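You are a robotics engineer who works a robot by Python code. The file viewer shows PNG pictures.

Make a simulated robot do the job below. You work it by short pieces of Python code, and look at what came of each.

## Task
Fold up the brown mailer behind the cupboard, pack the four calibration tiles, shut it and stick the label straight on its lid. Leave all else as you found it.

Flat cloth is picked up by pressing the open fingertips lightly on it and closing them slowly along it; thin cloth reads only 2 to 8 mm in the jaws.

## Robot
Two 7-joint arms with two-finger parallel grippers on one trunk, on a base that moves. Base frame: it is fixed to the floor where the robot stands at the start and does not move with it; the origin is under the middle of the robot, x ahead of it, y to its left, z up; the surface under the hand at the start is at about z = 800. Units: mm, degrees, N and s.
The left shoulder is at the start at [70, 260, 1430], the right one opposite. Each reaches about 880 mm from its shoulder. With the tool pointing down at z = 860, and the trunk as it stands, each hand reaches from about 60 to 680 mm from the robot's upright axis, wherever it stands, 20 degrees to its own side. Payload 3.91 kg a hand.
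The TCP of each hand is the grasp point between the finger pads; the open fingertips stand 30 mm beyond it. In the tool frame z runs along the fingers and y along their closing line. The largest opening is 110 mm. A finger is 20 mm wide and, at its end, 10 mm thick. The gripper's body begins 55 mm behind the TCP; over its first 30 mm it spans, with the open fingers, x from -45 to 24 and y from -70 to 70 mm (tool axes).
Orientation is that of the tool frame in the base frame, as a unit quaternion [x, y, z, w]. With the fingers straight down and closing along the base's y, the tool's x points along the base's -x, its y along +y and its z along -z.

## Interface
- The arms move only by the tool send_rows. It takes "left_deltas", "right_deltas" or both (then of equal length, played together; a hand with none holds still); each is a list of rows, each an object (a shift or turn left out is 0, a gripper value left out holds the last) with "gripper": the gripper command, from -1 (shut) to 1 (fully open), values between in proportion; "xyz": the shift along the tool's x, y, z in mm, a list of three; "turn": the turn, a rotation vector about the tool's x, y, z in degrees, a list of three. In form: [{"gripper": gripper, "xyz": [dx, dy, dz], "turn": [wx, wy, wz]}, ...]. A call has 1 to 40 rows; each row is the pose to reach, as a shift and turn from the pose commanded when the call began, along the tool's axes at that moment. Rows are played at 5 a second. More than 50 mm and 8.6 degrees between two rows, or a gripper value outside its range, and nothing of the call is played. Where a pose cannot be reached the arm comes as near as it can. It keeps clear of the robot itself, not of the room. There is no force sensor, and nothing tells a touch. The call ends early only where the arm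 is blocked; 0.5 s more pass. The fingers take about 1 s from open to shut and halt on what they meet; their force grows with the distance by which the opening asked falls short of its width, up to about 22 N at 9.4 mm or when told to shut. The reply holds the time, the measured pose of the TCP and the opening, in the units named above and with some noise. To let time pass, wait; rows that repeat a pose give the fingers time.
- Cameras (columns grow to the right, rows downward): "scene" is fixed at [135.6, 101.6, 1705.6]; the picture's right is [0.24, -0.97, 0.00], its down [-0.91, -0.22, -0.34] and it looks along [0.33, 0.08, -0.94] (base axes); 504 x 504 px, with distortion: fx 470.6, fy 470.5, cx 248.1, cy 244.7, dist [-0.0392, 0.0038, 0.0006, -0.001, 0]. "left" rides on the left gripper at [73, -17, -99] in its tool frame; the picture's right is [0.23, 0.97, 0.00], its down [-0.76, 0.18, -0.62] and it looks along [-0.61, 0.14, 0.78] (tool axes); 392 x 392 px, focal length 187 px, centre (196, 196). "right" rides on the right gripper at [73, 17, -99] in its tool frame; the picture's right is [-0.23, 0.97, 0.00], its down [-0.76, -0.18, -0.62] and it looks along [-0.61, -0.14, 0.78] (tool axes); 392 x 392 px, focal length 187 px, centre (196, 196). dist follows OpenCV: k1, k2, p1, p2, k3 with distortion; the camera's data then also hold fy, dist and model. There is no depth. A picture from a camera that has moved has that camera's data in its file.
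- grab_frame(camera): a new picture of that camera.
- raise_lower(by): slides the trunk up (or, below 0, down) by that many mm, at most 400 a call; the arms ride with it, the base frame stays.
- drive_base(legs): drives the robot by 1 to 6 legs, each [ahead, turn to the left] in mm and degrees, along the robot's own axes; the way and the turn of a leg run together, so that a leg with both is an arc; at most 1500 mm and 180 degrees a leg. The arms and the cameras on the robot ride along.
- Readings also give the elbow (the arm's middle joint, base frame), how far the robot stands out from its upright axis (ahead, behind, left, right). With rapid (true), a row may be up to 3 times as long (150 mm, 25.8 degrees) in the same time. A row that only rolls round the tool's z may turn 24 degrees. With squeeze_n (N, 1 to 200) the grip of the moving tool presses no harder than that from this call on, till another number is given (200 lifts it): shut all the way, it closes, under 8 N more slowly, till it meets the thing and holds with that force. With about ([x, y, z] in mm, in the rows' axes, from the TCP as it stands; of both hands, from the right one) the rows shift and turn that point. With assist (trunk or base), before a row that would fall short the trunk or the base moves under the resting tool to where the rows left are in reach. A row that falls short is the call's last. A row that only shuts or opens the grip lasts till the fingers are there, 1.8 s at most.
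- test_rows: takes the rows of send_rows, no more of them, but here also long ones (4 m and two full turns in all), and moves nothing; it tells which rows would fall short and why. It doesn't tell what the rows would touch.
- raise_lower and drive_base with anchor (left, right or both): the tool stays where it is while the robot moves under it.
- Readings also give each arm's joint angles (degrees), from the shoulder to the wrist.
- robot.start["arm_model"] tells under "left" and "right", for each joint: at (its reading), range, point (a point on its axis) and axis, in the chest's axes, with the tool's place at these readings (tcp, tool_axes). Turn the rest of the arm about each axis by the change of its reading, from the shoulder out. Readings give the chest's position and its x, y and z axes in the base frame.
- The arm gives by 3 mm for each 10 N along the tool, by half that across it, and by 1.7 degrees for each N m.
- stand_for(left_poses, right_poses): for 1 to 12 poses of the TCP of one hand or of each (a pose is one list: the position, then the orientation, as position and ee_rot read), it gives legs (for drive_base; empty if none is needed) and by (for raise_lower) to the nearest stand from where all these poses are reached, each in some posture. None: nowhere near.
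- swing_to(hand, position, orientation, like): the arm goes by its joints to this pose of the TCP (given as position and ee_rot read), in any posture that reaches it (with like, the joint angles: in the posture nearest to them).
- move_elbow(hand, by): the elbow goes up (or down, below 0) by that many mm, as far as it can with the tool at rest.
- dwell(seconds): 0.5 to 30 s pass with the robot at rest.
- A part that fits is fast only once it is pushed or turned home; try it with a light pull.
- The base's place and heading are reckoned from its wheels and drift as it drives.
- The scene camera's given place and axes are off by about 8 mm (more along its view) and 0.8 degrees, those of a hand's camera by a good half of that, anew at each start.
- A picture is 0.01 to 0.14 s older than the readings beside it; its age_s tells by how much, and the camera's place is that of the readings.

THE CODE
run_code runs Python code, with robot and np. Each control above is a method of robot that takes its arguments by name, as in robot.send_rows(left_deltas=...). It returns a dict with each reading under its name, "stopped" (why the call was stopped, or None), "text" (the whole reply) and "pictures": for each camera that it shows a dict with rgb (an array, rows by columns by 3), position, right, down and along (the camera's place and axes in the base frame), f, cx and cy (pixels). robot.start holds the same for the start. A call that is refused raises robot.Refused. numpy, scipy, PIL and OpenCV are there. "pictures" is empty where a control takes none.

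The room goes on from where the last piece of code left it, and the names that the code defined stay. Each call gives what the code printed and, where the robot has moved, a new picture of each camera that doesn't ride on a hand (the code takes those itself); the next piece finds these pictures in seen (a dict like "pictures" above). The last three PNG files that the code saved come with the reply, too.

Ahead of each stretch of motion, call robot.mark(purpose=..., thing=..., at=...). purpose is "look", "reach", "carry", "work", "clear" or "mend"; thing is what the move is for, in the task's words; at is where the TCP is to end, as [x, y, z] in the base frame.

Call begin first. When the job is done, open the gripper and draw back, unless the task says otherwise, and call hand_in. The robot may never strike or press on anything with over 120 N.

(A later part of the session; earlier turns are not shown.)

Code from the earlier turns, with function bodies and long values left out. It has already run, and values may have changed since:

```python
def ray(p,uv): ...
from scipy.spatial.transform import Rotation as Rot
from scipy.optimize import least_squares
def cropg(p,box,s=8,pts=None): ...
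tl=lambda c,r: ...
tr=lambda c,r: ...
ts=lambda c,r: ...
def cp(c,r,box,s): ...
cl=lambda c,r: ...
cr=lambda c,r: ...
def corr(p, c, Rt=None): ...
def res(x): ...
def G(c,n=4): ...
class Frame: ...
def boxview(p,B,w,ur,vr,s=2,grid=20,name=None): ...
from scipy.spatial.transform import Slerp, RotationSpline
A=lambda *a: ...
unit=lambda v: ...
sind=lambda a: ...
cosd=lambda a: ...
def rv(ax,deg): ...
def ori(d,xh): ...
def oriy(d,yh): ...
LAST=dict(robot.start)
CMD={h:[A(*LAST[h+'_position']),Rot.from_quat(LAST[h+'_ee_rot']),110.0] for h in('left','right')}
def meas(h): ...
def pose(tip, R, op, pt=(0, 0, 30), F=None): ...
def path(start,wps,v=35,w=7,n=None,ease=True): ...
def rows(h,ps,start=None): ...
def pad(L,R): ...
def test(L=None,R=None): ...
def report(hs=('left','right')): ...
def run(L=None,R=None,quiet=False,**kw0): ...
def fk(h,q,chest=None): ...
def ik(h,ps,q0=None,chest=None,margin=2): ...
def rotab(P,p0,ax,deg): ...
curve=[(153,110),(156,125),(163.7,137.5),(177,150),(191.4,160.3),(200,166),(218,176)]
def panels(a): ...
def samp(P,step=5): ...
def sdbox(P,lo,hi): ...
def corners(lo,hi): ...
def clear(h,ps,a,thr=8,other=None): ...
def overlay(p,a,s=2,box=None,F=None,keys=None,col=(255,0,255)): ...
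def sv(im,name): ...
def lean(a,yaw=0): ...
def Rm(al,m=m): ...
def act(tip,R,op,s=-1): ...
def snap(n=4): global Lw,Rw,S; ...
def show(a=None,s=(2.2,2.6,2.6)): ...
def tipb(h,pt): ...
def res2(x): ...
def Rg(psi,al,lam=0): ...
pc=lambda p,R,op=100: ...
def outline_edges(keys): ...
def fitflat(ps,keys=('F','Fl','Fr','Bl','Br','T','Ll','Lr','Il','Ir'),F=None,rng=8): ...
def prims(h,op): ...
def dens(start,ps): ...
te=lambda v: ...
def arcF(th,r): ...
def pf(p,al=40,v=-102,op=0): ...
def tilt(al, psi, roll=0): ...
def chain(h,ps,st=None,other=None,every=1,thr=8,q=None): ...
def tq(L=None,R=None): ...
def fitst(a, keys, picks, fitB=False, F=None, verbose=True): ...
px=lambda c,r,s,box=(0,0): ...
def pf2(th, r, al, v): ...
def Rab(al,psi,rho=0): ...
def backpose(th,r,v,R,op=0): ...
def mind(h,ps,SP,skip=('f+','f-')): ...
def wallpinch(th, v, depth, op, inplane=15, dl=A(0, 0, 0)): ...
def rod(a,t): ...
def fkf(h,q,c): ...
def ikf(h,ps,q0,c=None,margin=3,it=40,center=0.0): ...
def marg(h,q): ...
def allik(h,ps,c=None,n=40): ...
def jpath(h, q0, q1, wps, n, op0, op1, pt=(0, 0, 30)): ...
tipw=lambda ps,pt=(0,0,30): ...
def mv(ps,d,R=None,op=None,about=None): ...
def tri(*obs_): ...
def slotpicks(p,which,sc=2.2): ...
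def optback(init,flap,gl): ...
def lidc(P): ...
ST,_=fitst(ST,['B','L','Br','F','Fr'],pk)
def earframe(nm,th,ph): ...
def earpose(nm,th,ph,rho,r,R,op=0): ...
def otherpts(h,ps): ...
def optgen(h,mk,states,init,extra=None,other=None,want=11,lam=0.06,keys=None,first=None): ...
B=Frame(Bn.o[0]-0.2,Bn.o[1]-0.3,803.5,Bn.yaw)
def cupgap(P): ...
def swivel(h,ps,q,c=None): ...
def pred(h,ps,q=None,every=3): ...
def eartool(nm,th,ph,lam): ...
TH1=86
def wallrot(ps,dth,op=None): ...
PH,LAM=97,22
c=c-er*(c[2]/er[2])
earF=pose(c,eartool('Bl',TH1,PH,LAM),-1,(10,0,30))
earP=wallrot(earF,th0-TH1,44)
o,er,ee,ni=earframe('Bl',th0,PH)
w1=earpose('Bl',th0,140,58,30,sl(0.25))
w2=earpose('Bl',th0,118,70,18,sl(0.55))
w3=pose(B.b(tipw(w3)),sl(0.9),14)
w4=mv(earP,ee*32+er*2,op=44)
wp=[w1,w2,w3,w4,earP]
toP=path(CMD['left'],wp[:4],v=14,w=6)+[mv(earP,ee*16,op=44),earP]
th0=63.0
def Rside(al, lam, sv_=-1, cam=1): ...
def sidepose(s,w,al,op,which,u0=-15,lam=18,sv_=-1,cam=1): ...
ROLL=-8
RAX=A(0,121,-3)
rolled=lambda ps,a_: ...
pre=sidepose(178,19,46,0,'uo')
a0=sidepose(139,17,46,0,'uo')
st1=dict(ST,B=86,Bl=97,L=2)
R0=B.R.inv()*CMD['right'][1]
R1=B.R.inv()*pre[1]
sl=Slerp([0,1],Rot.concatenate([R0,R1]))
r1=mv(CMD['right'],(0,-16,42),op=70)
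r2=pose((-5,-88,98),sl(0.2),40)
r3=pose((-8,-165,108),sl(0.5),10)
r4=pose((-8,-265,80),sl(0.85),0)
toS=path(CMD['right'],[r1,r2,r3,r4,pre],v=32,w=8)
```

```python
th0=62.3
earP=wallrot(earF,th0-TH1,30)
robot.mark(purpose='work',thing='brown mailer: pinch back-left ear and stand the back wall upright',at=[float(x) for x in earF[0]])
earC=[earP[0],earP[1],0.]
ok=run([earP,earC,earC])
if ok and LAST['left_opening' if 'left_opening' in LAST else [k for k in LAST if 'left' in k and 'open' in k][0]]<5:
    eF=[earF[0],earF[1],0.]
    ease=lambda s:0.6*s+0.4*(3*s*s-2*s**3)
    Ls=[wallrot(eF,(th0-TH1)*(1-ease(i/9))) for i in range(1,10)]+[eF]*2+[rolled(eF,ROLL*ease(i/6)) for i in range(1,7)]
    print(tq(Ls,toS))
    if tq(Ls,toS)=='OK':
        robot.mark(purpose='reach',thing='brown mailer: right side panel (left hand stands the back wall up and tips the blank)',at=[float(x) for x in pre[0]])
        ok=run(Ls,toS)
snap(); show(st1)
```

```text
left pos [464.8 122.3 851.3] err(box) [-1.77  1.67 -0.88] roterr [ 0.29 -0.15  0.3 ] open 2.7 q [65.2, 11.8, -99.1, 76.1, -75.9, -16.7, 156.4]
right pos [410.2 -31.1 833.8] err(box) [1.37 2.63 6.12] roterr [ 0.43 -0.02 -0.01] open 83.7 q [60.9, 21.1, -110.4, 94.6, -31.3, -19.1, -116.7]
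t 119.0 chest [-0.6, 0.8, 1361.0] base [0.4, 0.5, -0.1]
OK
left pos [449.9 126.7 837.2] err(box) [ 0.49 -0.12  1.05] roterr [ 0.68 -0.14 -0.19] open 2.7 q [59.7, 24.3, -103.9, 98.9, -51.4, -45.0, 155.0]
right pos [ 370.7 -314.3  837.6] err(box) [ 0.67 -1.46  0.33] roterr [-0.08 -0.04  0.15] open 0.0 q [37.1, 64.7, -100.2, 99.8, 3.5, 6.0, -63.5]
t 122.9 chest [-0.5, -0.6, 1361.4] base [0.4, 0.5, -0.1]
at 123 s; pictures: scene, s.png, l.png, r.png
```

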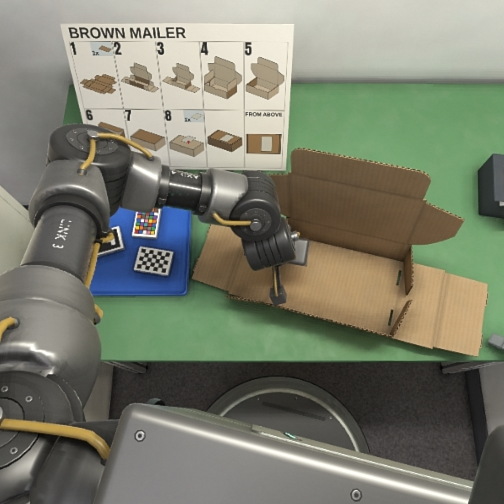

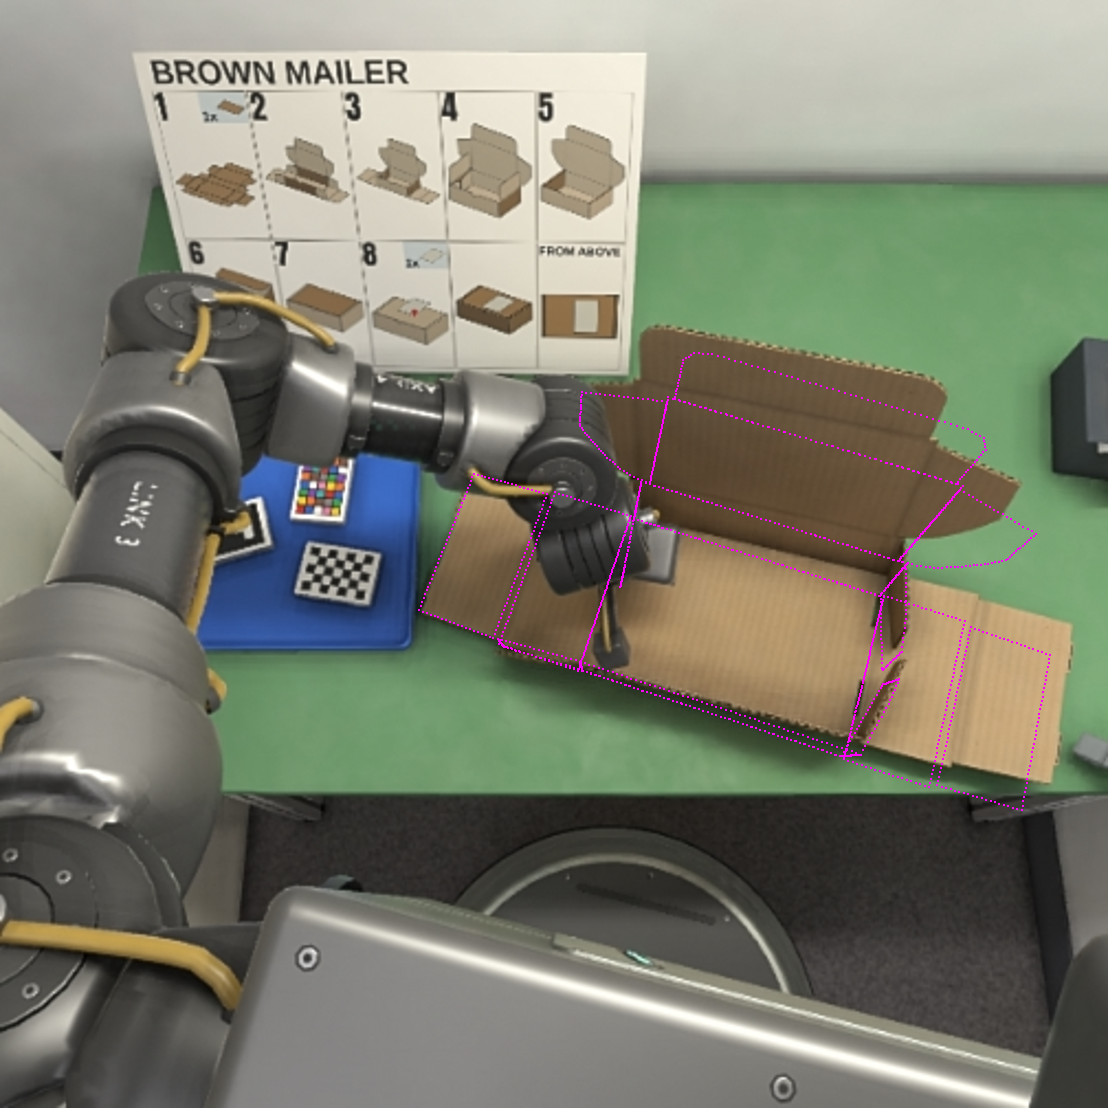

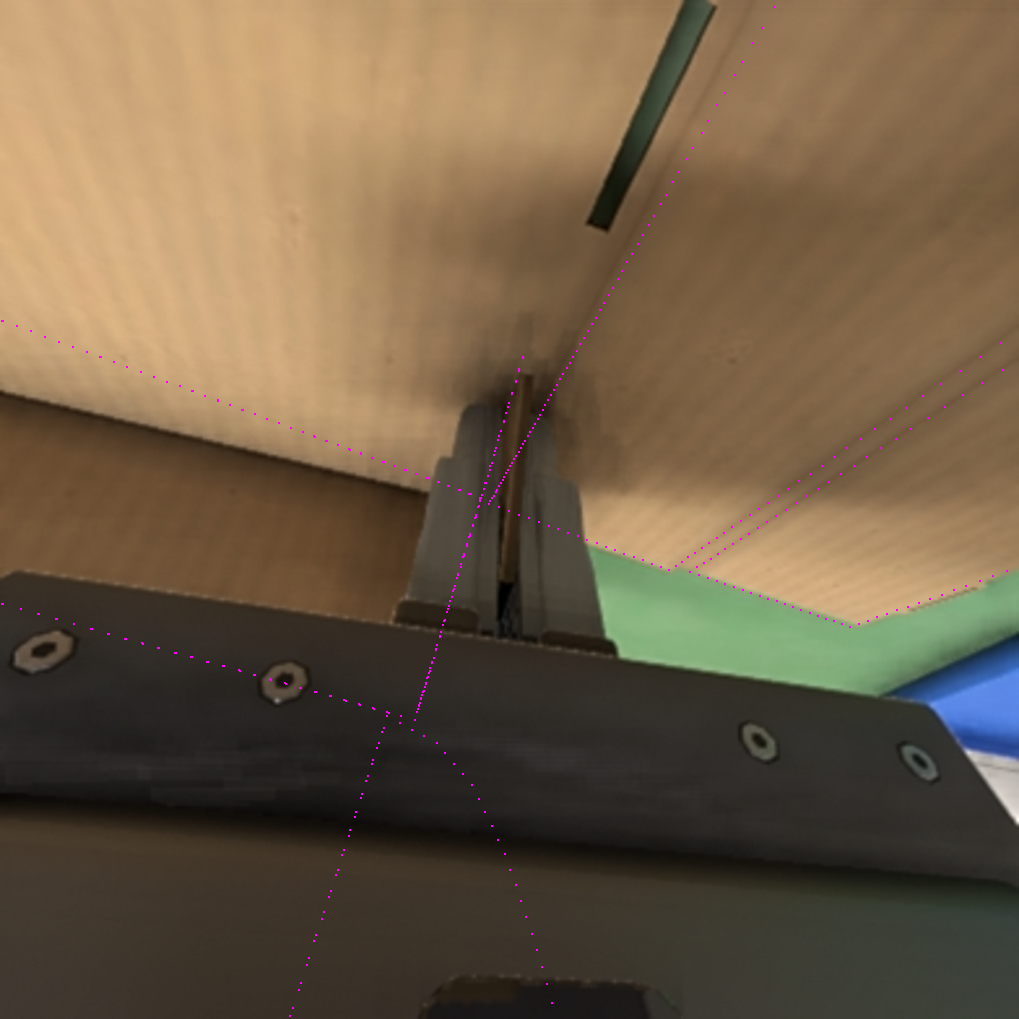

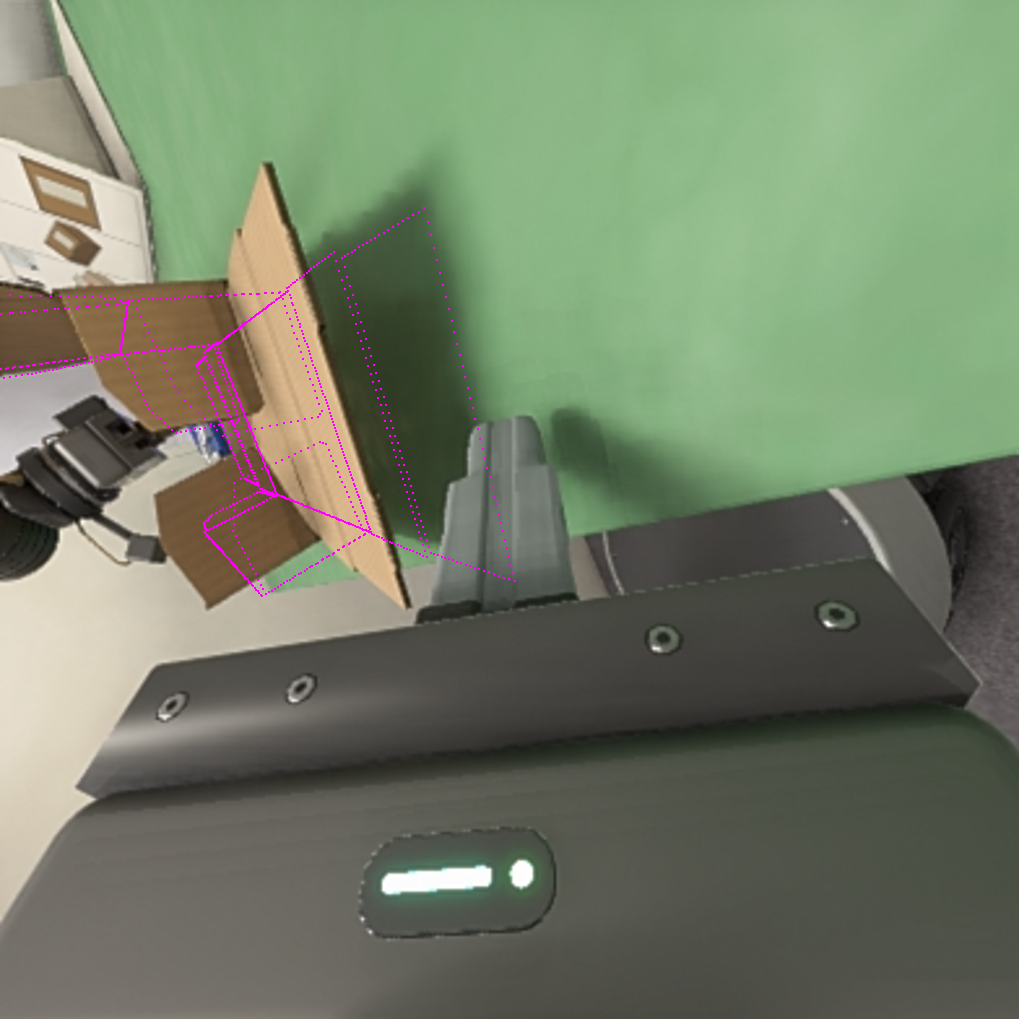

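```python
class F6:
    def __init__(s,o,R): s.o=np.array(o,float); s.R=R; s.yaw=np.degrees(np.arctan2(R.as_matrix()[1,0],R.as_matrix()[0,0]))
    def w(s,P):
        P=np.asarray(P,float); return P@s.R.as_matrix().T+s.o
    def b(s,P):
        P=np.asarray(P,float); return (P-s.o)@s.R.as_matrix()
def moved(F,d=(0,0,0),r=(0,0,0),about=(0,0,0)):
    R=Rot.from_rotvec(np.radians(r)); ab=np.array(about,float)
    return F6(F.w(ab-R.apply(ab)+np.array(d,float)),F.R*R)
def fit6(a,keys,picks,F,free=(1,1,0,1,1,1),about=(0,0,0),verbose=True,reg=0.02):
    idx=np.where(np.array(free)>0)[0]; nk=len(keys)
    def mk(z):
        aa=dict(a); aa.update(dict(zip(keys,z[:nk]))); y=np.zeros(6); y[idx]=z[nk:]
        return aa,moved(F,y[:3],y[3:],about),y
    def f(z):
        aa,FF,y=mk(z); Pn=panels(aa); r=[]
        for p,uv,k,i in picks:
            d=unit(ray(p,uv)); wt=0.5 if p is S else 1
            if isinstance(i,tuple):
                P_,Q_=FF.w(Pn[k][i[0]]),FF.w(Pn[k][i[1]]); n=unit(np.cross(d,Q_-P_)); r.append(wt*n@(P_-p['position']))
            else:
                X=FF.w(Pn[k][i]) if k else FF.w(i); e=X-p['position']; e=e-d*(e@d); r+=[wt*e@p['right'],wt*e@p['down']]
        return np.r_[r,y*reg,(z[:nk]-[a.get(k,0.) for k in keys])*0.01]
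    so=least_squares(f,[a.get(k,0.) for k in keys]+[0.]*len(idx))
    aa,FF,y=mk(so.x)
    if verbose: print({k:round(float(aa[k]),1) for k in keys},'d',y.round(2),'res',so.fun[:-6-nk].round(1) if nk else so.fun[:-6].round(1))
    return aa,FF
Br_=moved(B,r=(-8,0,0),about=RAX)
picks=[(Rw,px(267,163,2.6),'Ir',2),(Rw,px(408,607,2.6),'Ir',3),(Rw,px(238,231,2.6),'Or',2),(S,px(1070,625,2.2),'Ir',2),(S,px(1052,782,2.2),'Ir',3),(S,px(977,595,2.2),'Or',2),(S,px(950,766,2.2),'Or',3),
 (Rw,px(57,291,2.6),'Br',1),(Rw,px(155,496,2.6),'Fr',3),(Rw,px(208,607,2.6),'Fr',1),(Rw,px(145,429,2.6),'Br',3),(Lw,px(0,392,2.6),'B',(0,3)),(Lw,px(420,492,2.6),'B',(0,3)),(Lw,px(853,627,2.6),'Il',2),(S,px(1018,482,2.2),'Lr',len(curve))]
picks=[p for p in picks if p[2]!='Il']
aa,FF=fit6(st1,['Or','Ir','B','Br','F','Fr','L'],picks,Br_,about=RAX)
print(B.b(FF.w(panels(aa)['Ir'])).round(1))
sv(overlay(S,aa,4,(230,130,504,380),F=FF),'s.png'); sv(overlay(Rw,aa,4.5,(0,40,230,270),F=FF),'r.png')
```

```text
{'Or': -1.0, 'Ir': 1.2, 'B': 86.7, 'Br': 73.1, 'F': 77.4, 'Fr': 72.7, 'L': -1.4} d [ 4.22 -0.88  0.    1.02  0.51  1.47] res [-0.9 -0.4  0.3 -0.6 -0.4 -0.8  0.5 -0.1 -1.4  1.8  0.4  0.1 -1.   0.4 -0.9 -0.2 -1.   0.2  0.1 -0.8  0.3 -0.1 -1.3 -0.9  1.1  0.1]
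[[ -61.5 -202.6   37.5]
 [  86.5 -199.    35.7]
 [  85.8 -271.5   44.8]
 [ -57.1 -275.    46.5]]
at 123 s; pictures: s.png, r.png
```

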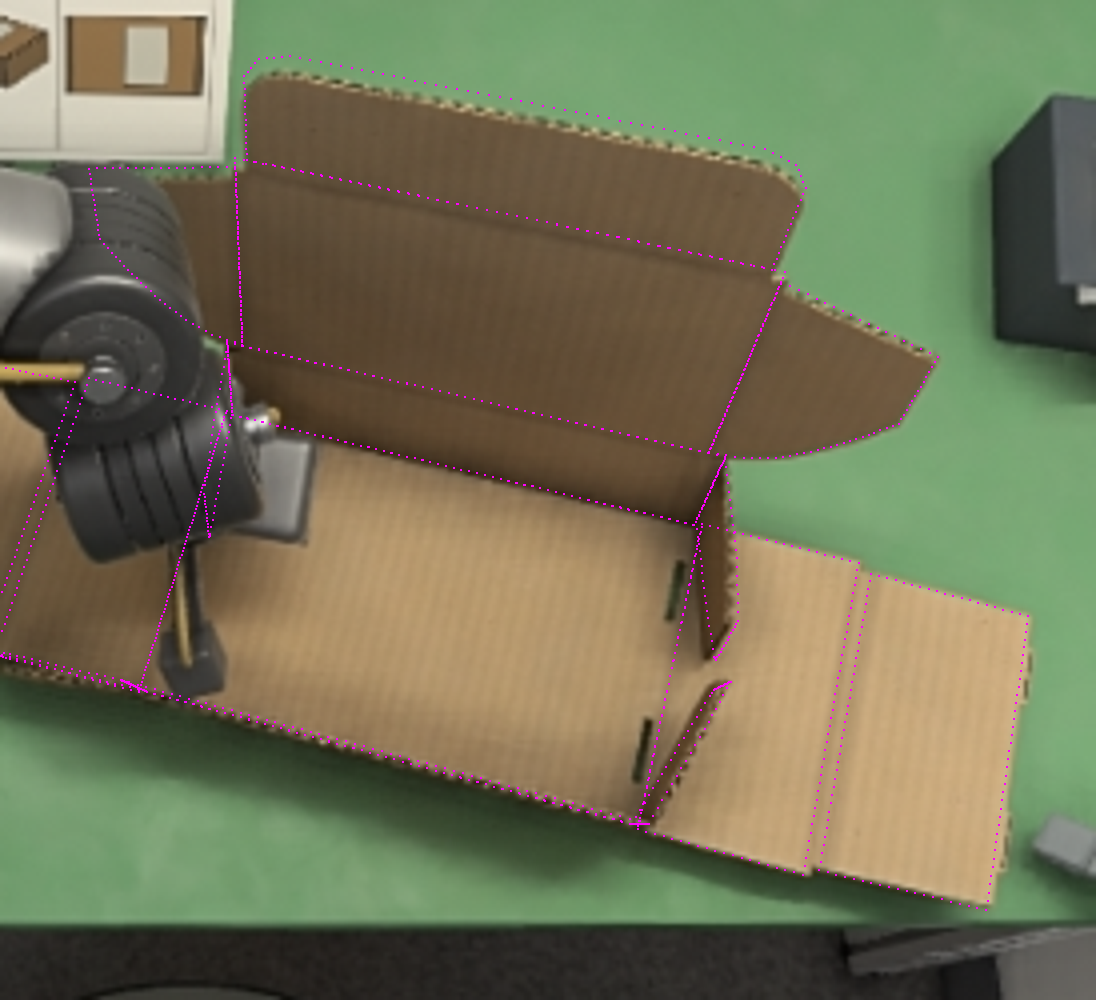

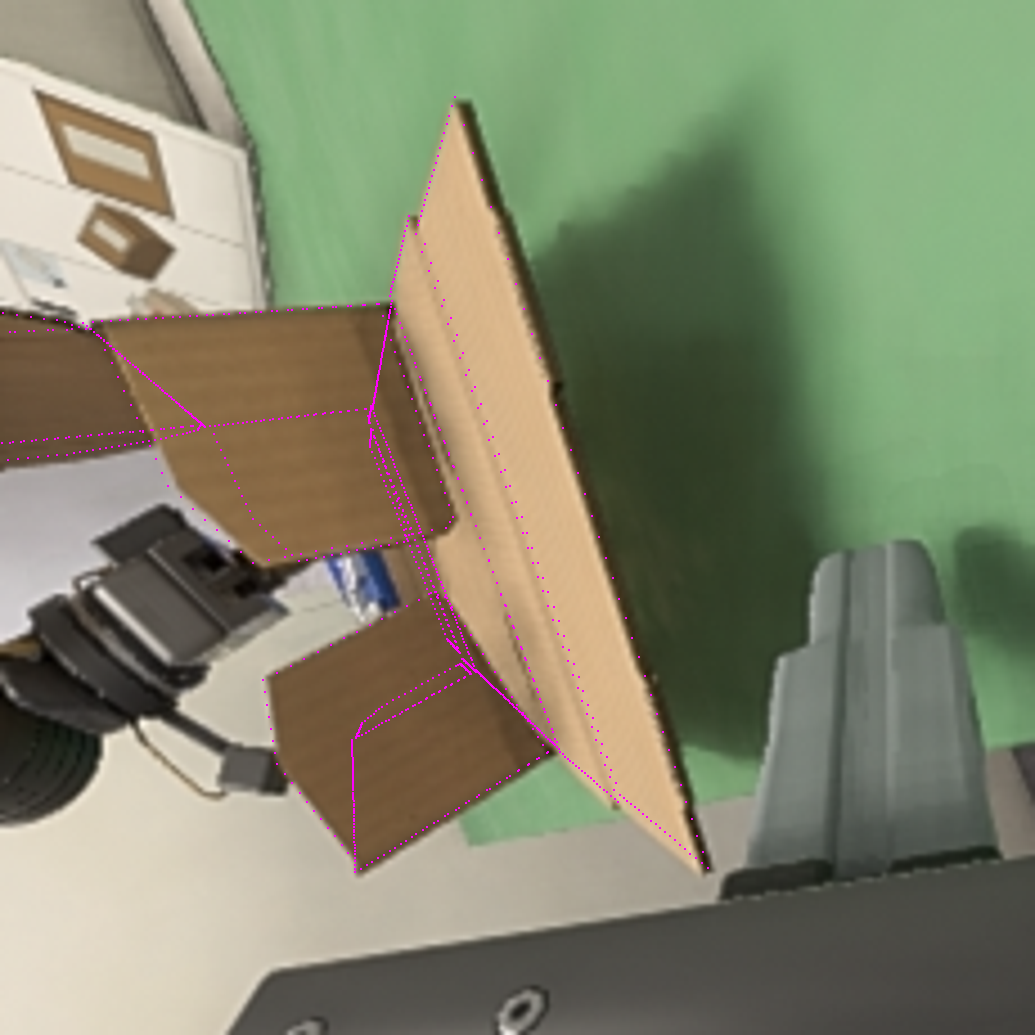

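```python
B_old=B
Lk=lambda s:rolled(wallrot(eF,-13*s),ROLL*(1-s))
Ls=[CMD['left']]*3+[Lk(ease(i/7)) for i in range(1,8)]
Fm=moved(B_old,d=(4.0,-0.6,0),r=(0,0,1.47),about=RAX); B=Frame(Fm.o[0],Fm.o[1],803.5,Fm.yaw); print(B.o,B.yaw)
U0=-12
wp=[sidepose(139,20,46,0,'uo',U0),sidepose(132,30,46,0,'uo',U0),sidepose(118.5,59,47,0,'uo',U0),sidepose(95,89.5,48,10,'uo',U0),sidepose(60,111.5,50,40,'uo',U0)]
Rs=path(CMD['right'],wp[:1],n=3,ease=False)+path(wp[0],wp[1:],n=10)
print(tq(Ls,Rs))
for i,p_ in enumerate(Rs): print(i,B.b(tipw(p_)).round(),clear('right',p_,dict(ST,B=73,Or=-30),thr=6))
if tq(Ls,Rs)=='OK':
    robot.mark(purpose='work',thing='brown mailer: raise right side wall',at=[float(x) for x in Rs[-1][0]])
    ok=run(Ls,Rs)
    ST.update(B=73,F=77.5,Br=74,Fr=73,Bl=97,L=0)
    snap(); show(dict(ST,Or=50,Ir=25))
```

```text
[419.64  12.32 803.5 ] -3.372036339945652
OK
0 [ -14. -295.   14.] []
1 [  -8. -282.   15.] []
2 [  -2. -269.   15.] []
3 [  -2. -264.   21.] []
4 [  -2. -259.   30.] []
5 [  -2. -255.   41.] []
6 [  -2. -249.   53.] []
7 [  -2. -242.   65.] []
8 [  -2. -233.   76.] []
9 [  -2. -225.   83.] []
10 [  -2. -216.   87.] []
11 [  -2. -209.   90.] []
12 [  -2. -203.   91.] []
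left pos [456.1 121.8 845.6] err(box) [-1.62  0.48  0.22] roterr [-0.06  0.04 -0.04] open 2.7 q [63.9, 15.5, -101.3, 88.0, -70.8, -29.9, 162.6]
right pos [ 395.3 -211.9  911.9] err(box) [ 0.65 -0.76 -0.44] roterr [-0.03  0.14  0.24] open 39.3 q [44.6, 60.8, -97.9, 114.3, -3.0, -7.6, -56.8]
t 126.7 chest [-0.1, 0.1, 1359.4] base [0.4, 0.5, -0.1]
at 127 s; pictures: scene, s.png, l.png, r.png
```

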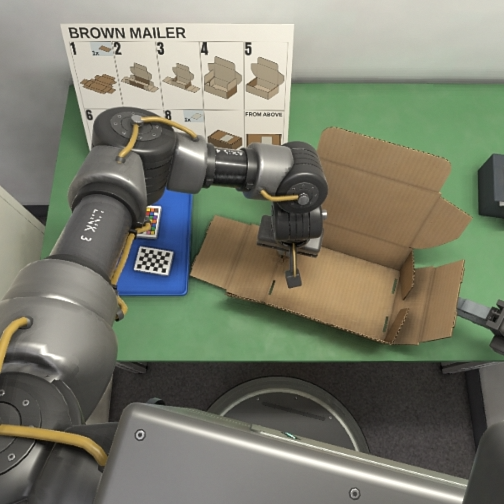

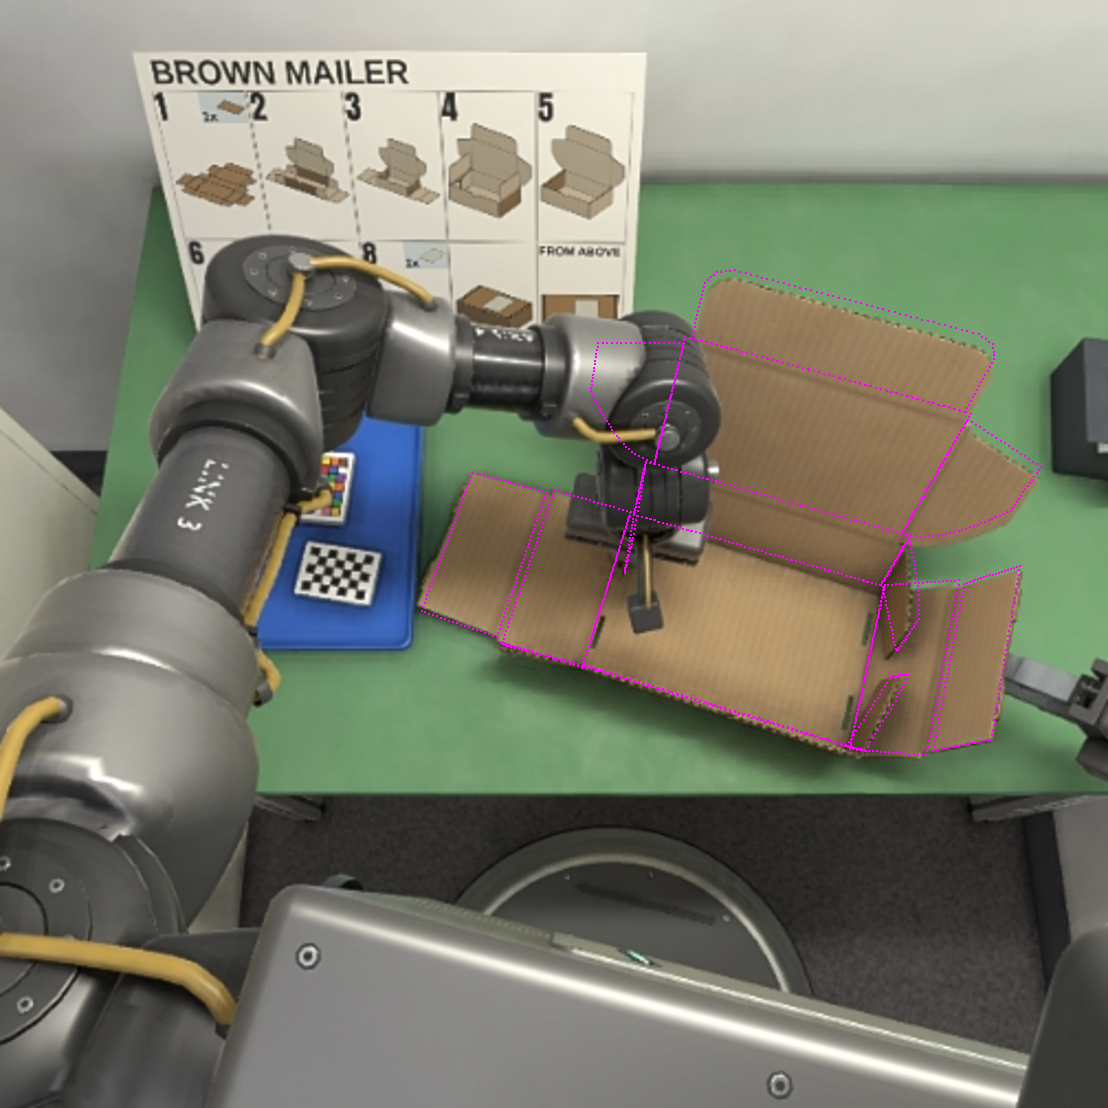

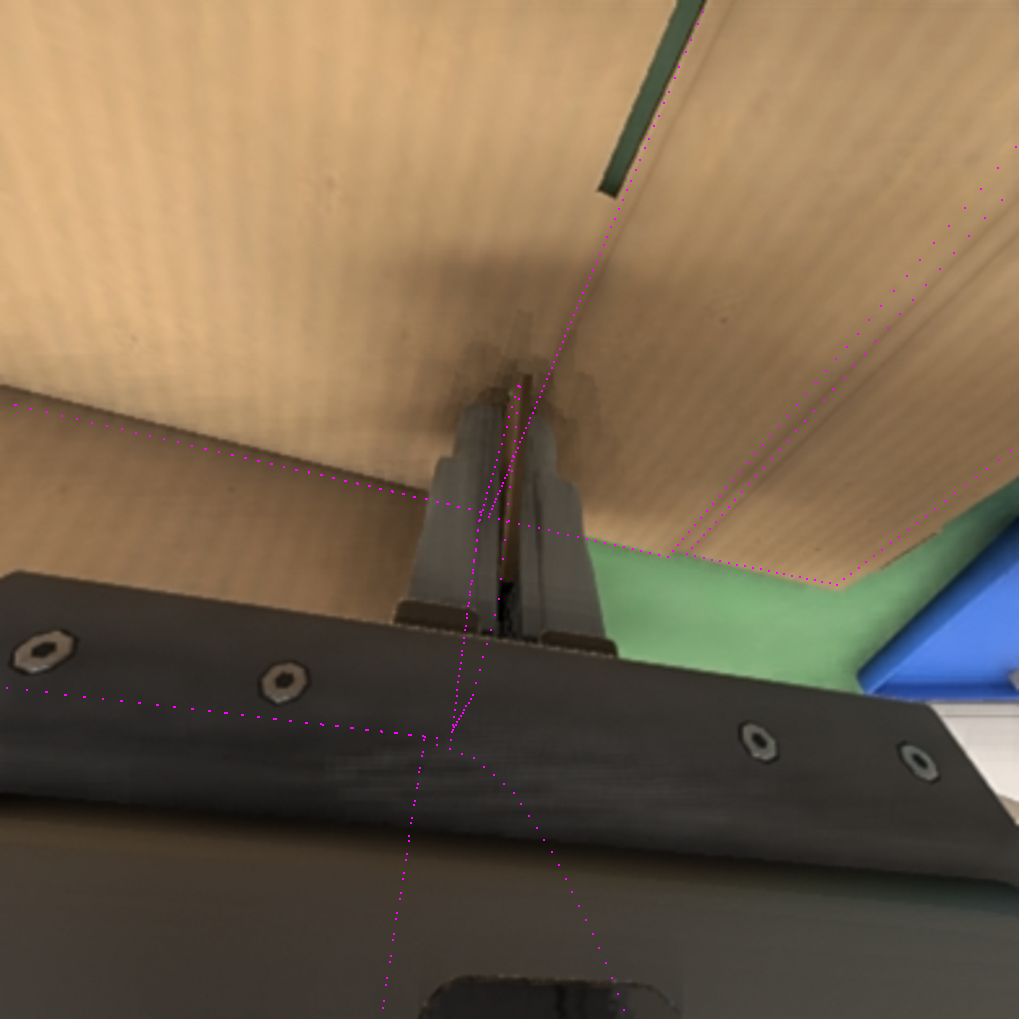

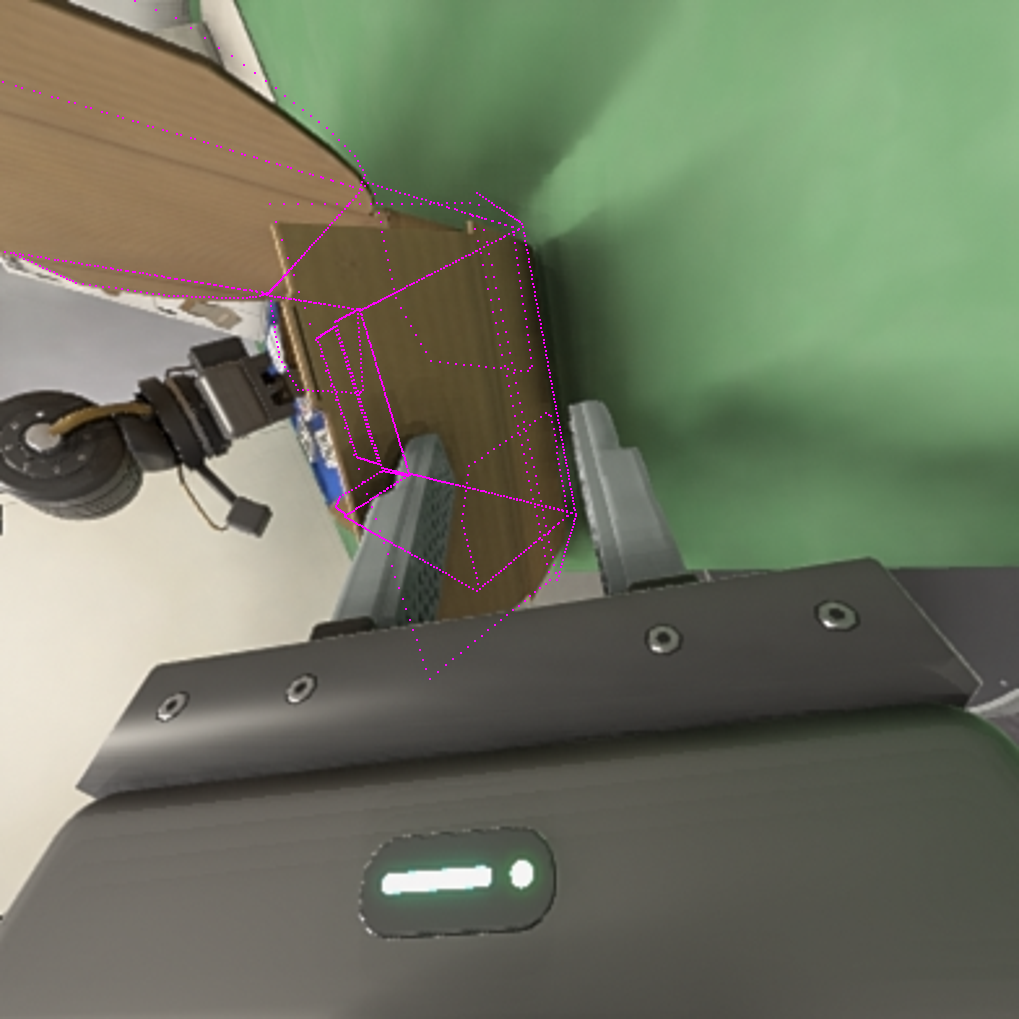

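```python
picks=[(Rw,px(274,224,2.6),'Ir',2),(Rw,px(470,224,2.6),'Or',2),(Rw,px(529,598,2.6),'Or',3),(S,px(1020,567,2.2),'Ir',2),(S,px(993,740,2.2),'Ir',3),(S,px(957,580,2.2),'Or',2),(S,px(920,755,2.2),'Or',3),
 (S,px(472,474,2.2),'Il',2),(S,px(420,607,2.2),'Il',3),(Lw,px(0,386,2.6),'B',(0,3)),(Lw,px(425,492,2.6),'B',(0,3)),(Lw,px(835,585,2.6),'Il',2),(Lw,px(607,193,2.6),None,A(-25,114.25,0)),(Rw,px(370,209,2.6),'L',0),(S,px(1035,477,2.2),'Lr',len(curve))]
aa,FF=fit6(dict(ST,Or=50,Ir=25),['Or','Ir','B','L','Ol'],picks,B,free=(1,1,1,1,1,1),about=RAX)
print(B_old.b(FF.o).round(1),FF.yaw)
sv(overlay(S,aa,4,(230,130,504,380),F=FF),'s.png'); sv(overlay(Rw,aa,4.5,(50,40,280,270),F=FF),'r.png'); sv(overlay(Lw,aa,2.6,F=FF),'l.png')
print(FF.b(tipw(CMD['right'],(-10,-30,30))))
```

```text
{'Or': 54.4, 'Ir': 16.1, 'B': 75.2, 'L': 0.5, 'Ol': -0.0} d [-3.11  1.29  3.69 -0.01  3.01 -1.34] res [-1.  -1.  -1.  -1.6  0.5 -0.2  0.5  0.7 -0.3  0.2 -1.1  1.9 -0.2  1.   0.4 -0.6 -1.2 -0.2 -0.7 -0.7 -0.1 -0.3  0.4  0.3 -0.3 -0.1  1.8  0. ]
[1.3 0.6 3.8] -4.714731960438726
[  -7.61 -182.51  107.3 ]
at 127 s; pictures: s.png, r.png, l.png
```

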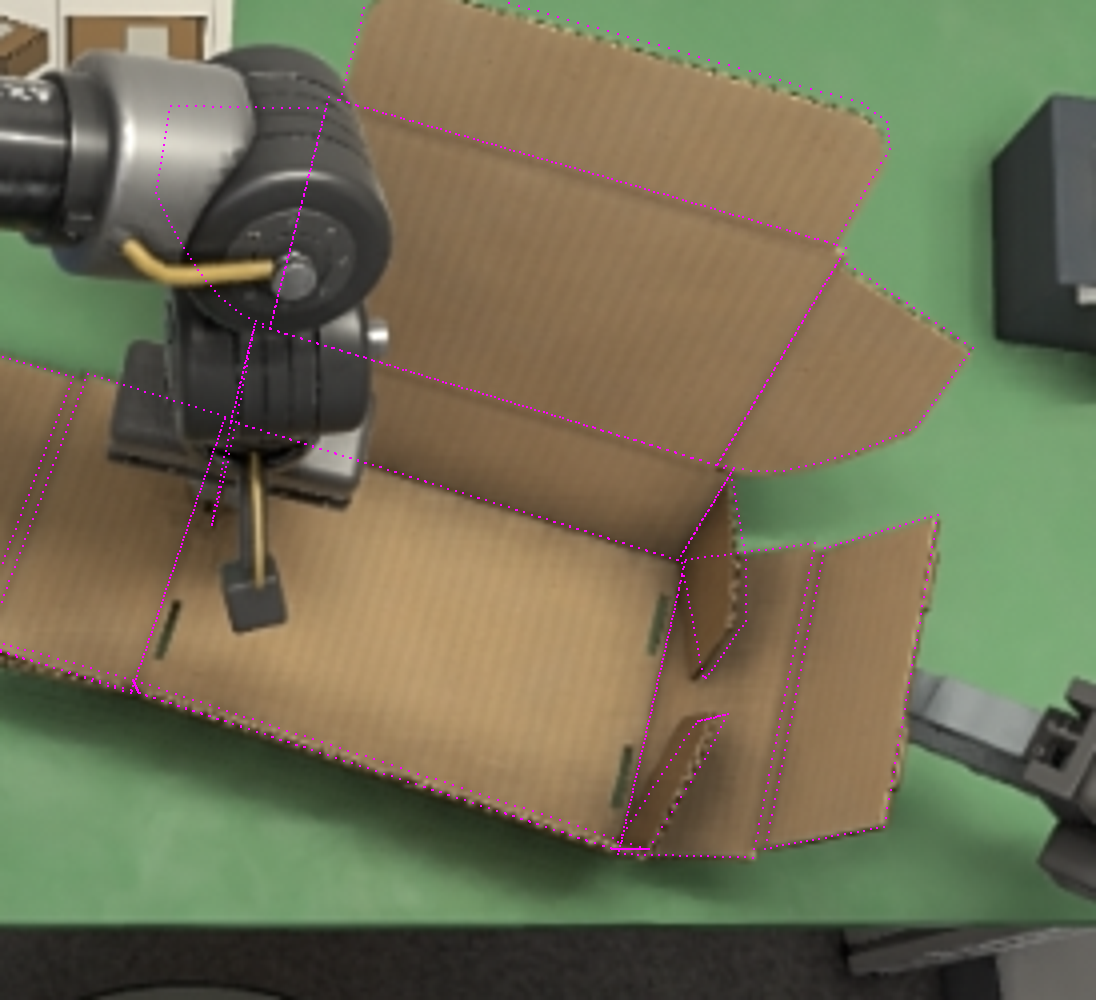

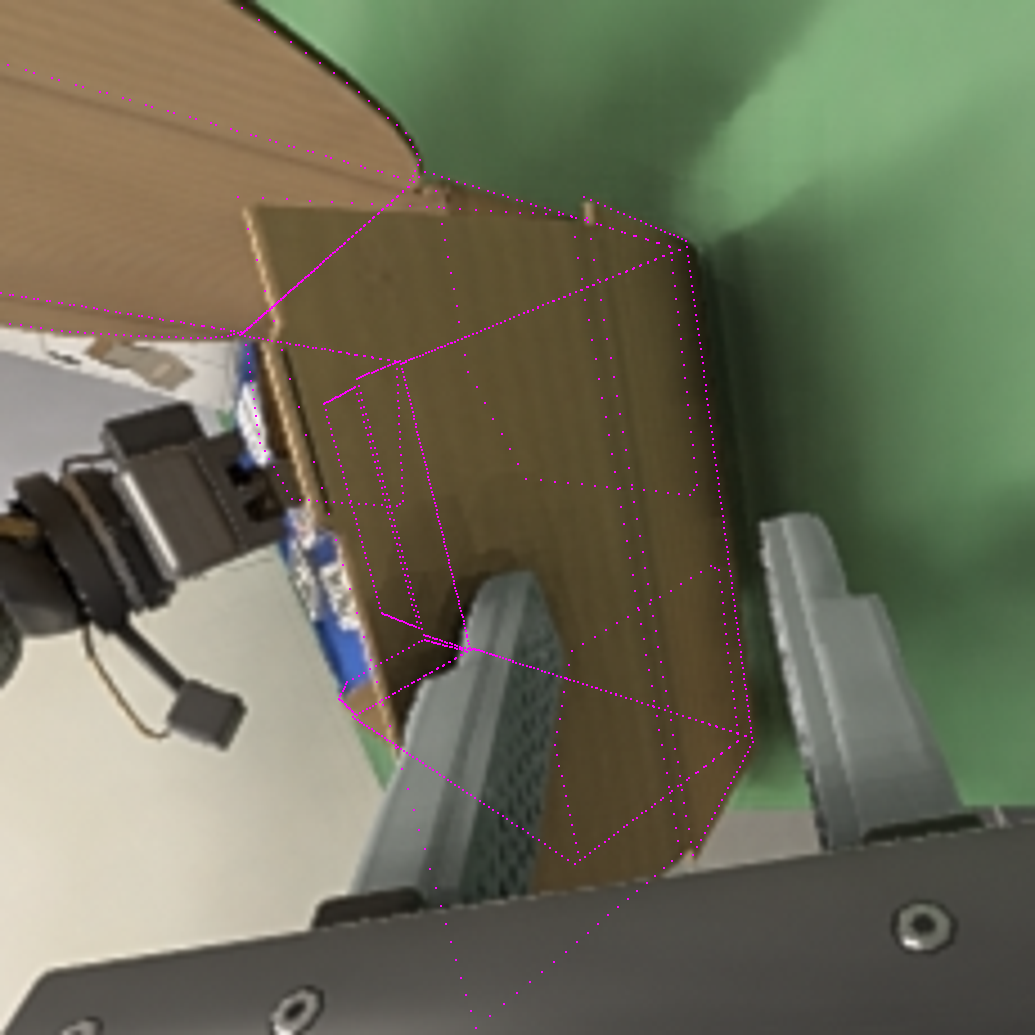

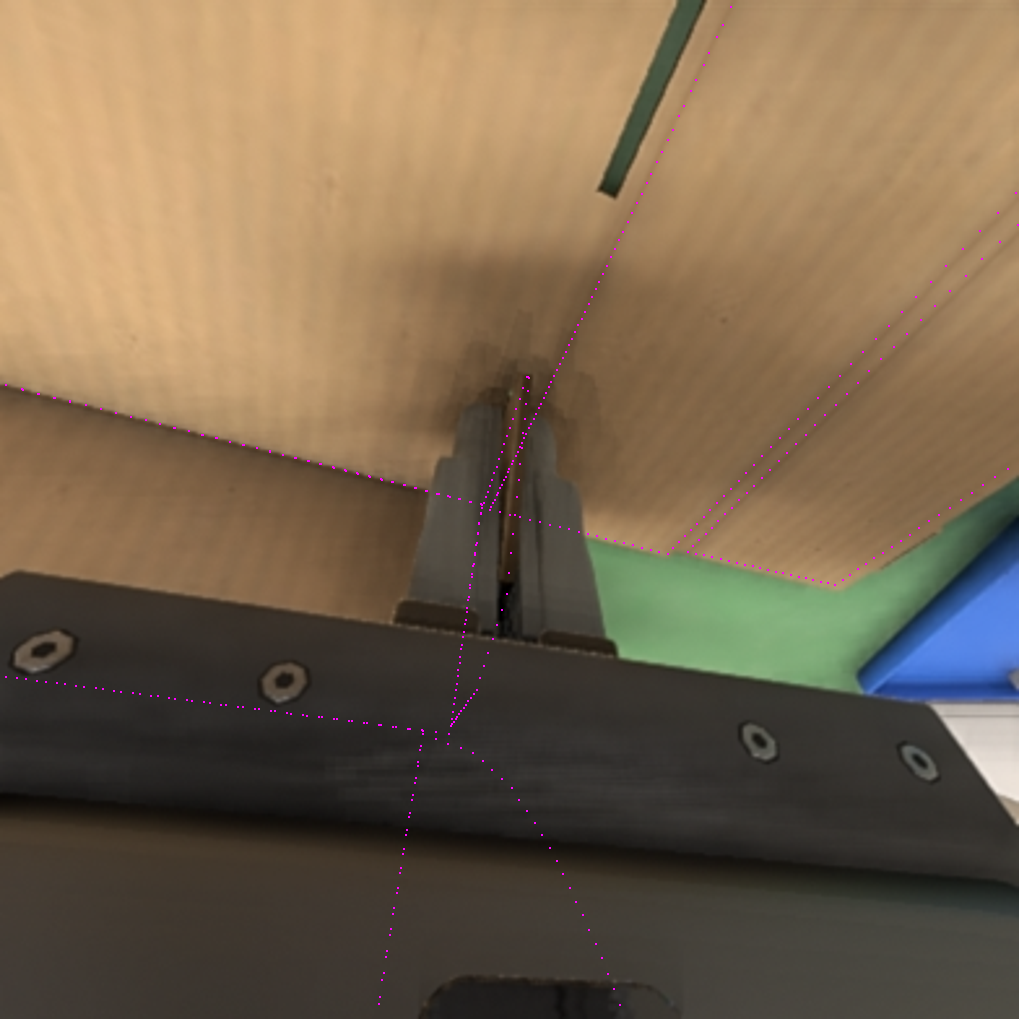

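```python
o_=B_old.w((1.3,0.6,0)); B=Frame(o_[0],o_[1],803.5,-4.72)
def contact(phi,d):
    H3=A(-6.5*sind(phi/2),73.5+6.5*cosd(phi/2)); return H3+d*A(-sind(phi),cosd(phi))+1.5*A(cosd(phi),sind(phi))
def straddle(phi,d,al,g=0,u0=-8,lam=18,sv_=-1,cam=1):
    C=contact(phi,d); op=(1.5+g-C[0])/cosd(al); return sidepose(C[0],C[1],al,op,'up',u0,lam,sv_,cam)
U0=-9
wp=[sidepose(25,121,50,54,'uo',U0),sidepose(-10,121,49,64,'uo',U0),straddle(55,46,47,3,U0)]
Rs=path(CMD['right'],wp,n=10)
holdL=mv(eF,(0,0,-3.5))
Ls=[CMD['left']]*3+[wallrot(eF,-13*(1-s)) for s in (0.15,0.4,0.65,0.9)]+[mv(eF,(0,0,-1.5)),holdL,holdL]
print(tq(Ls,Rs))
print(clear('right',Rs[-1],dict(ST,B=86,Or=90,Ir=55,Br=90,Fr=90,L=2),other=holdL))
if tq(Ls,Rs)=='OK':
    robot.mark(purpose='work',thing='brown mailer: right side wall upright against the ears',at=[float(x) for x in Rs[-1][0]])
    ok=run(Ls,Rs)
    ST.update(B=86,Br=89,Fr=89,L=2,Or=88,Ir=55)
    snap(); show(ST)
```

```text
OK
['f+/Or 5', 'f-/Ir 2']
left pos [448.9 123.4 835.3] err(box) [-0.22  1.42  3.68] roterr [ 0.18 -0.85  0.04] open 2.7 q [58.6, 18.7, -101.5, 95.9, -64.9, -50.0, 163.0]
right pos [ 394.8 -110.3  909.3] err(box) [-0.1   1.04  1.12] roterr [ 0.29 -0.25  0.13] open 65.2 q [44.8, 47.1, -97.8, 117.2, -3.8, -26.8, -53.9]
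t 129.6 chest [-1.7, 0.0, 1357.9] base [0.4, 0.5, -0.1]
at 130 s; pictures: scene, s.png, l.png, r.png
```

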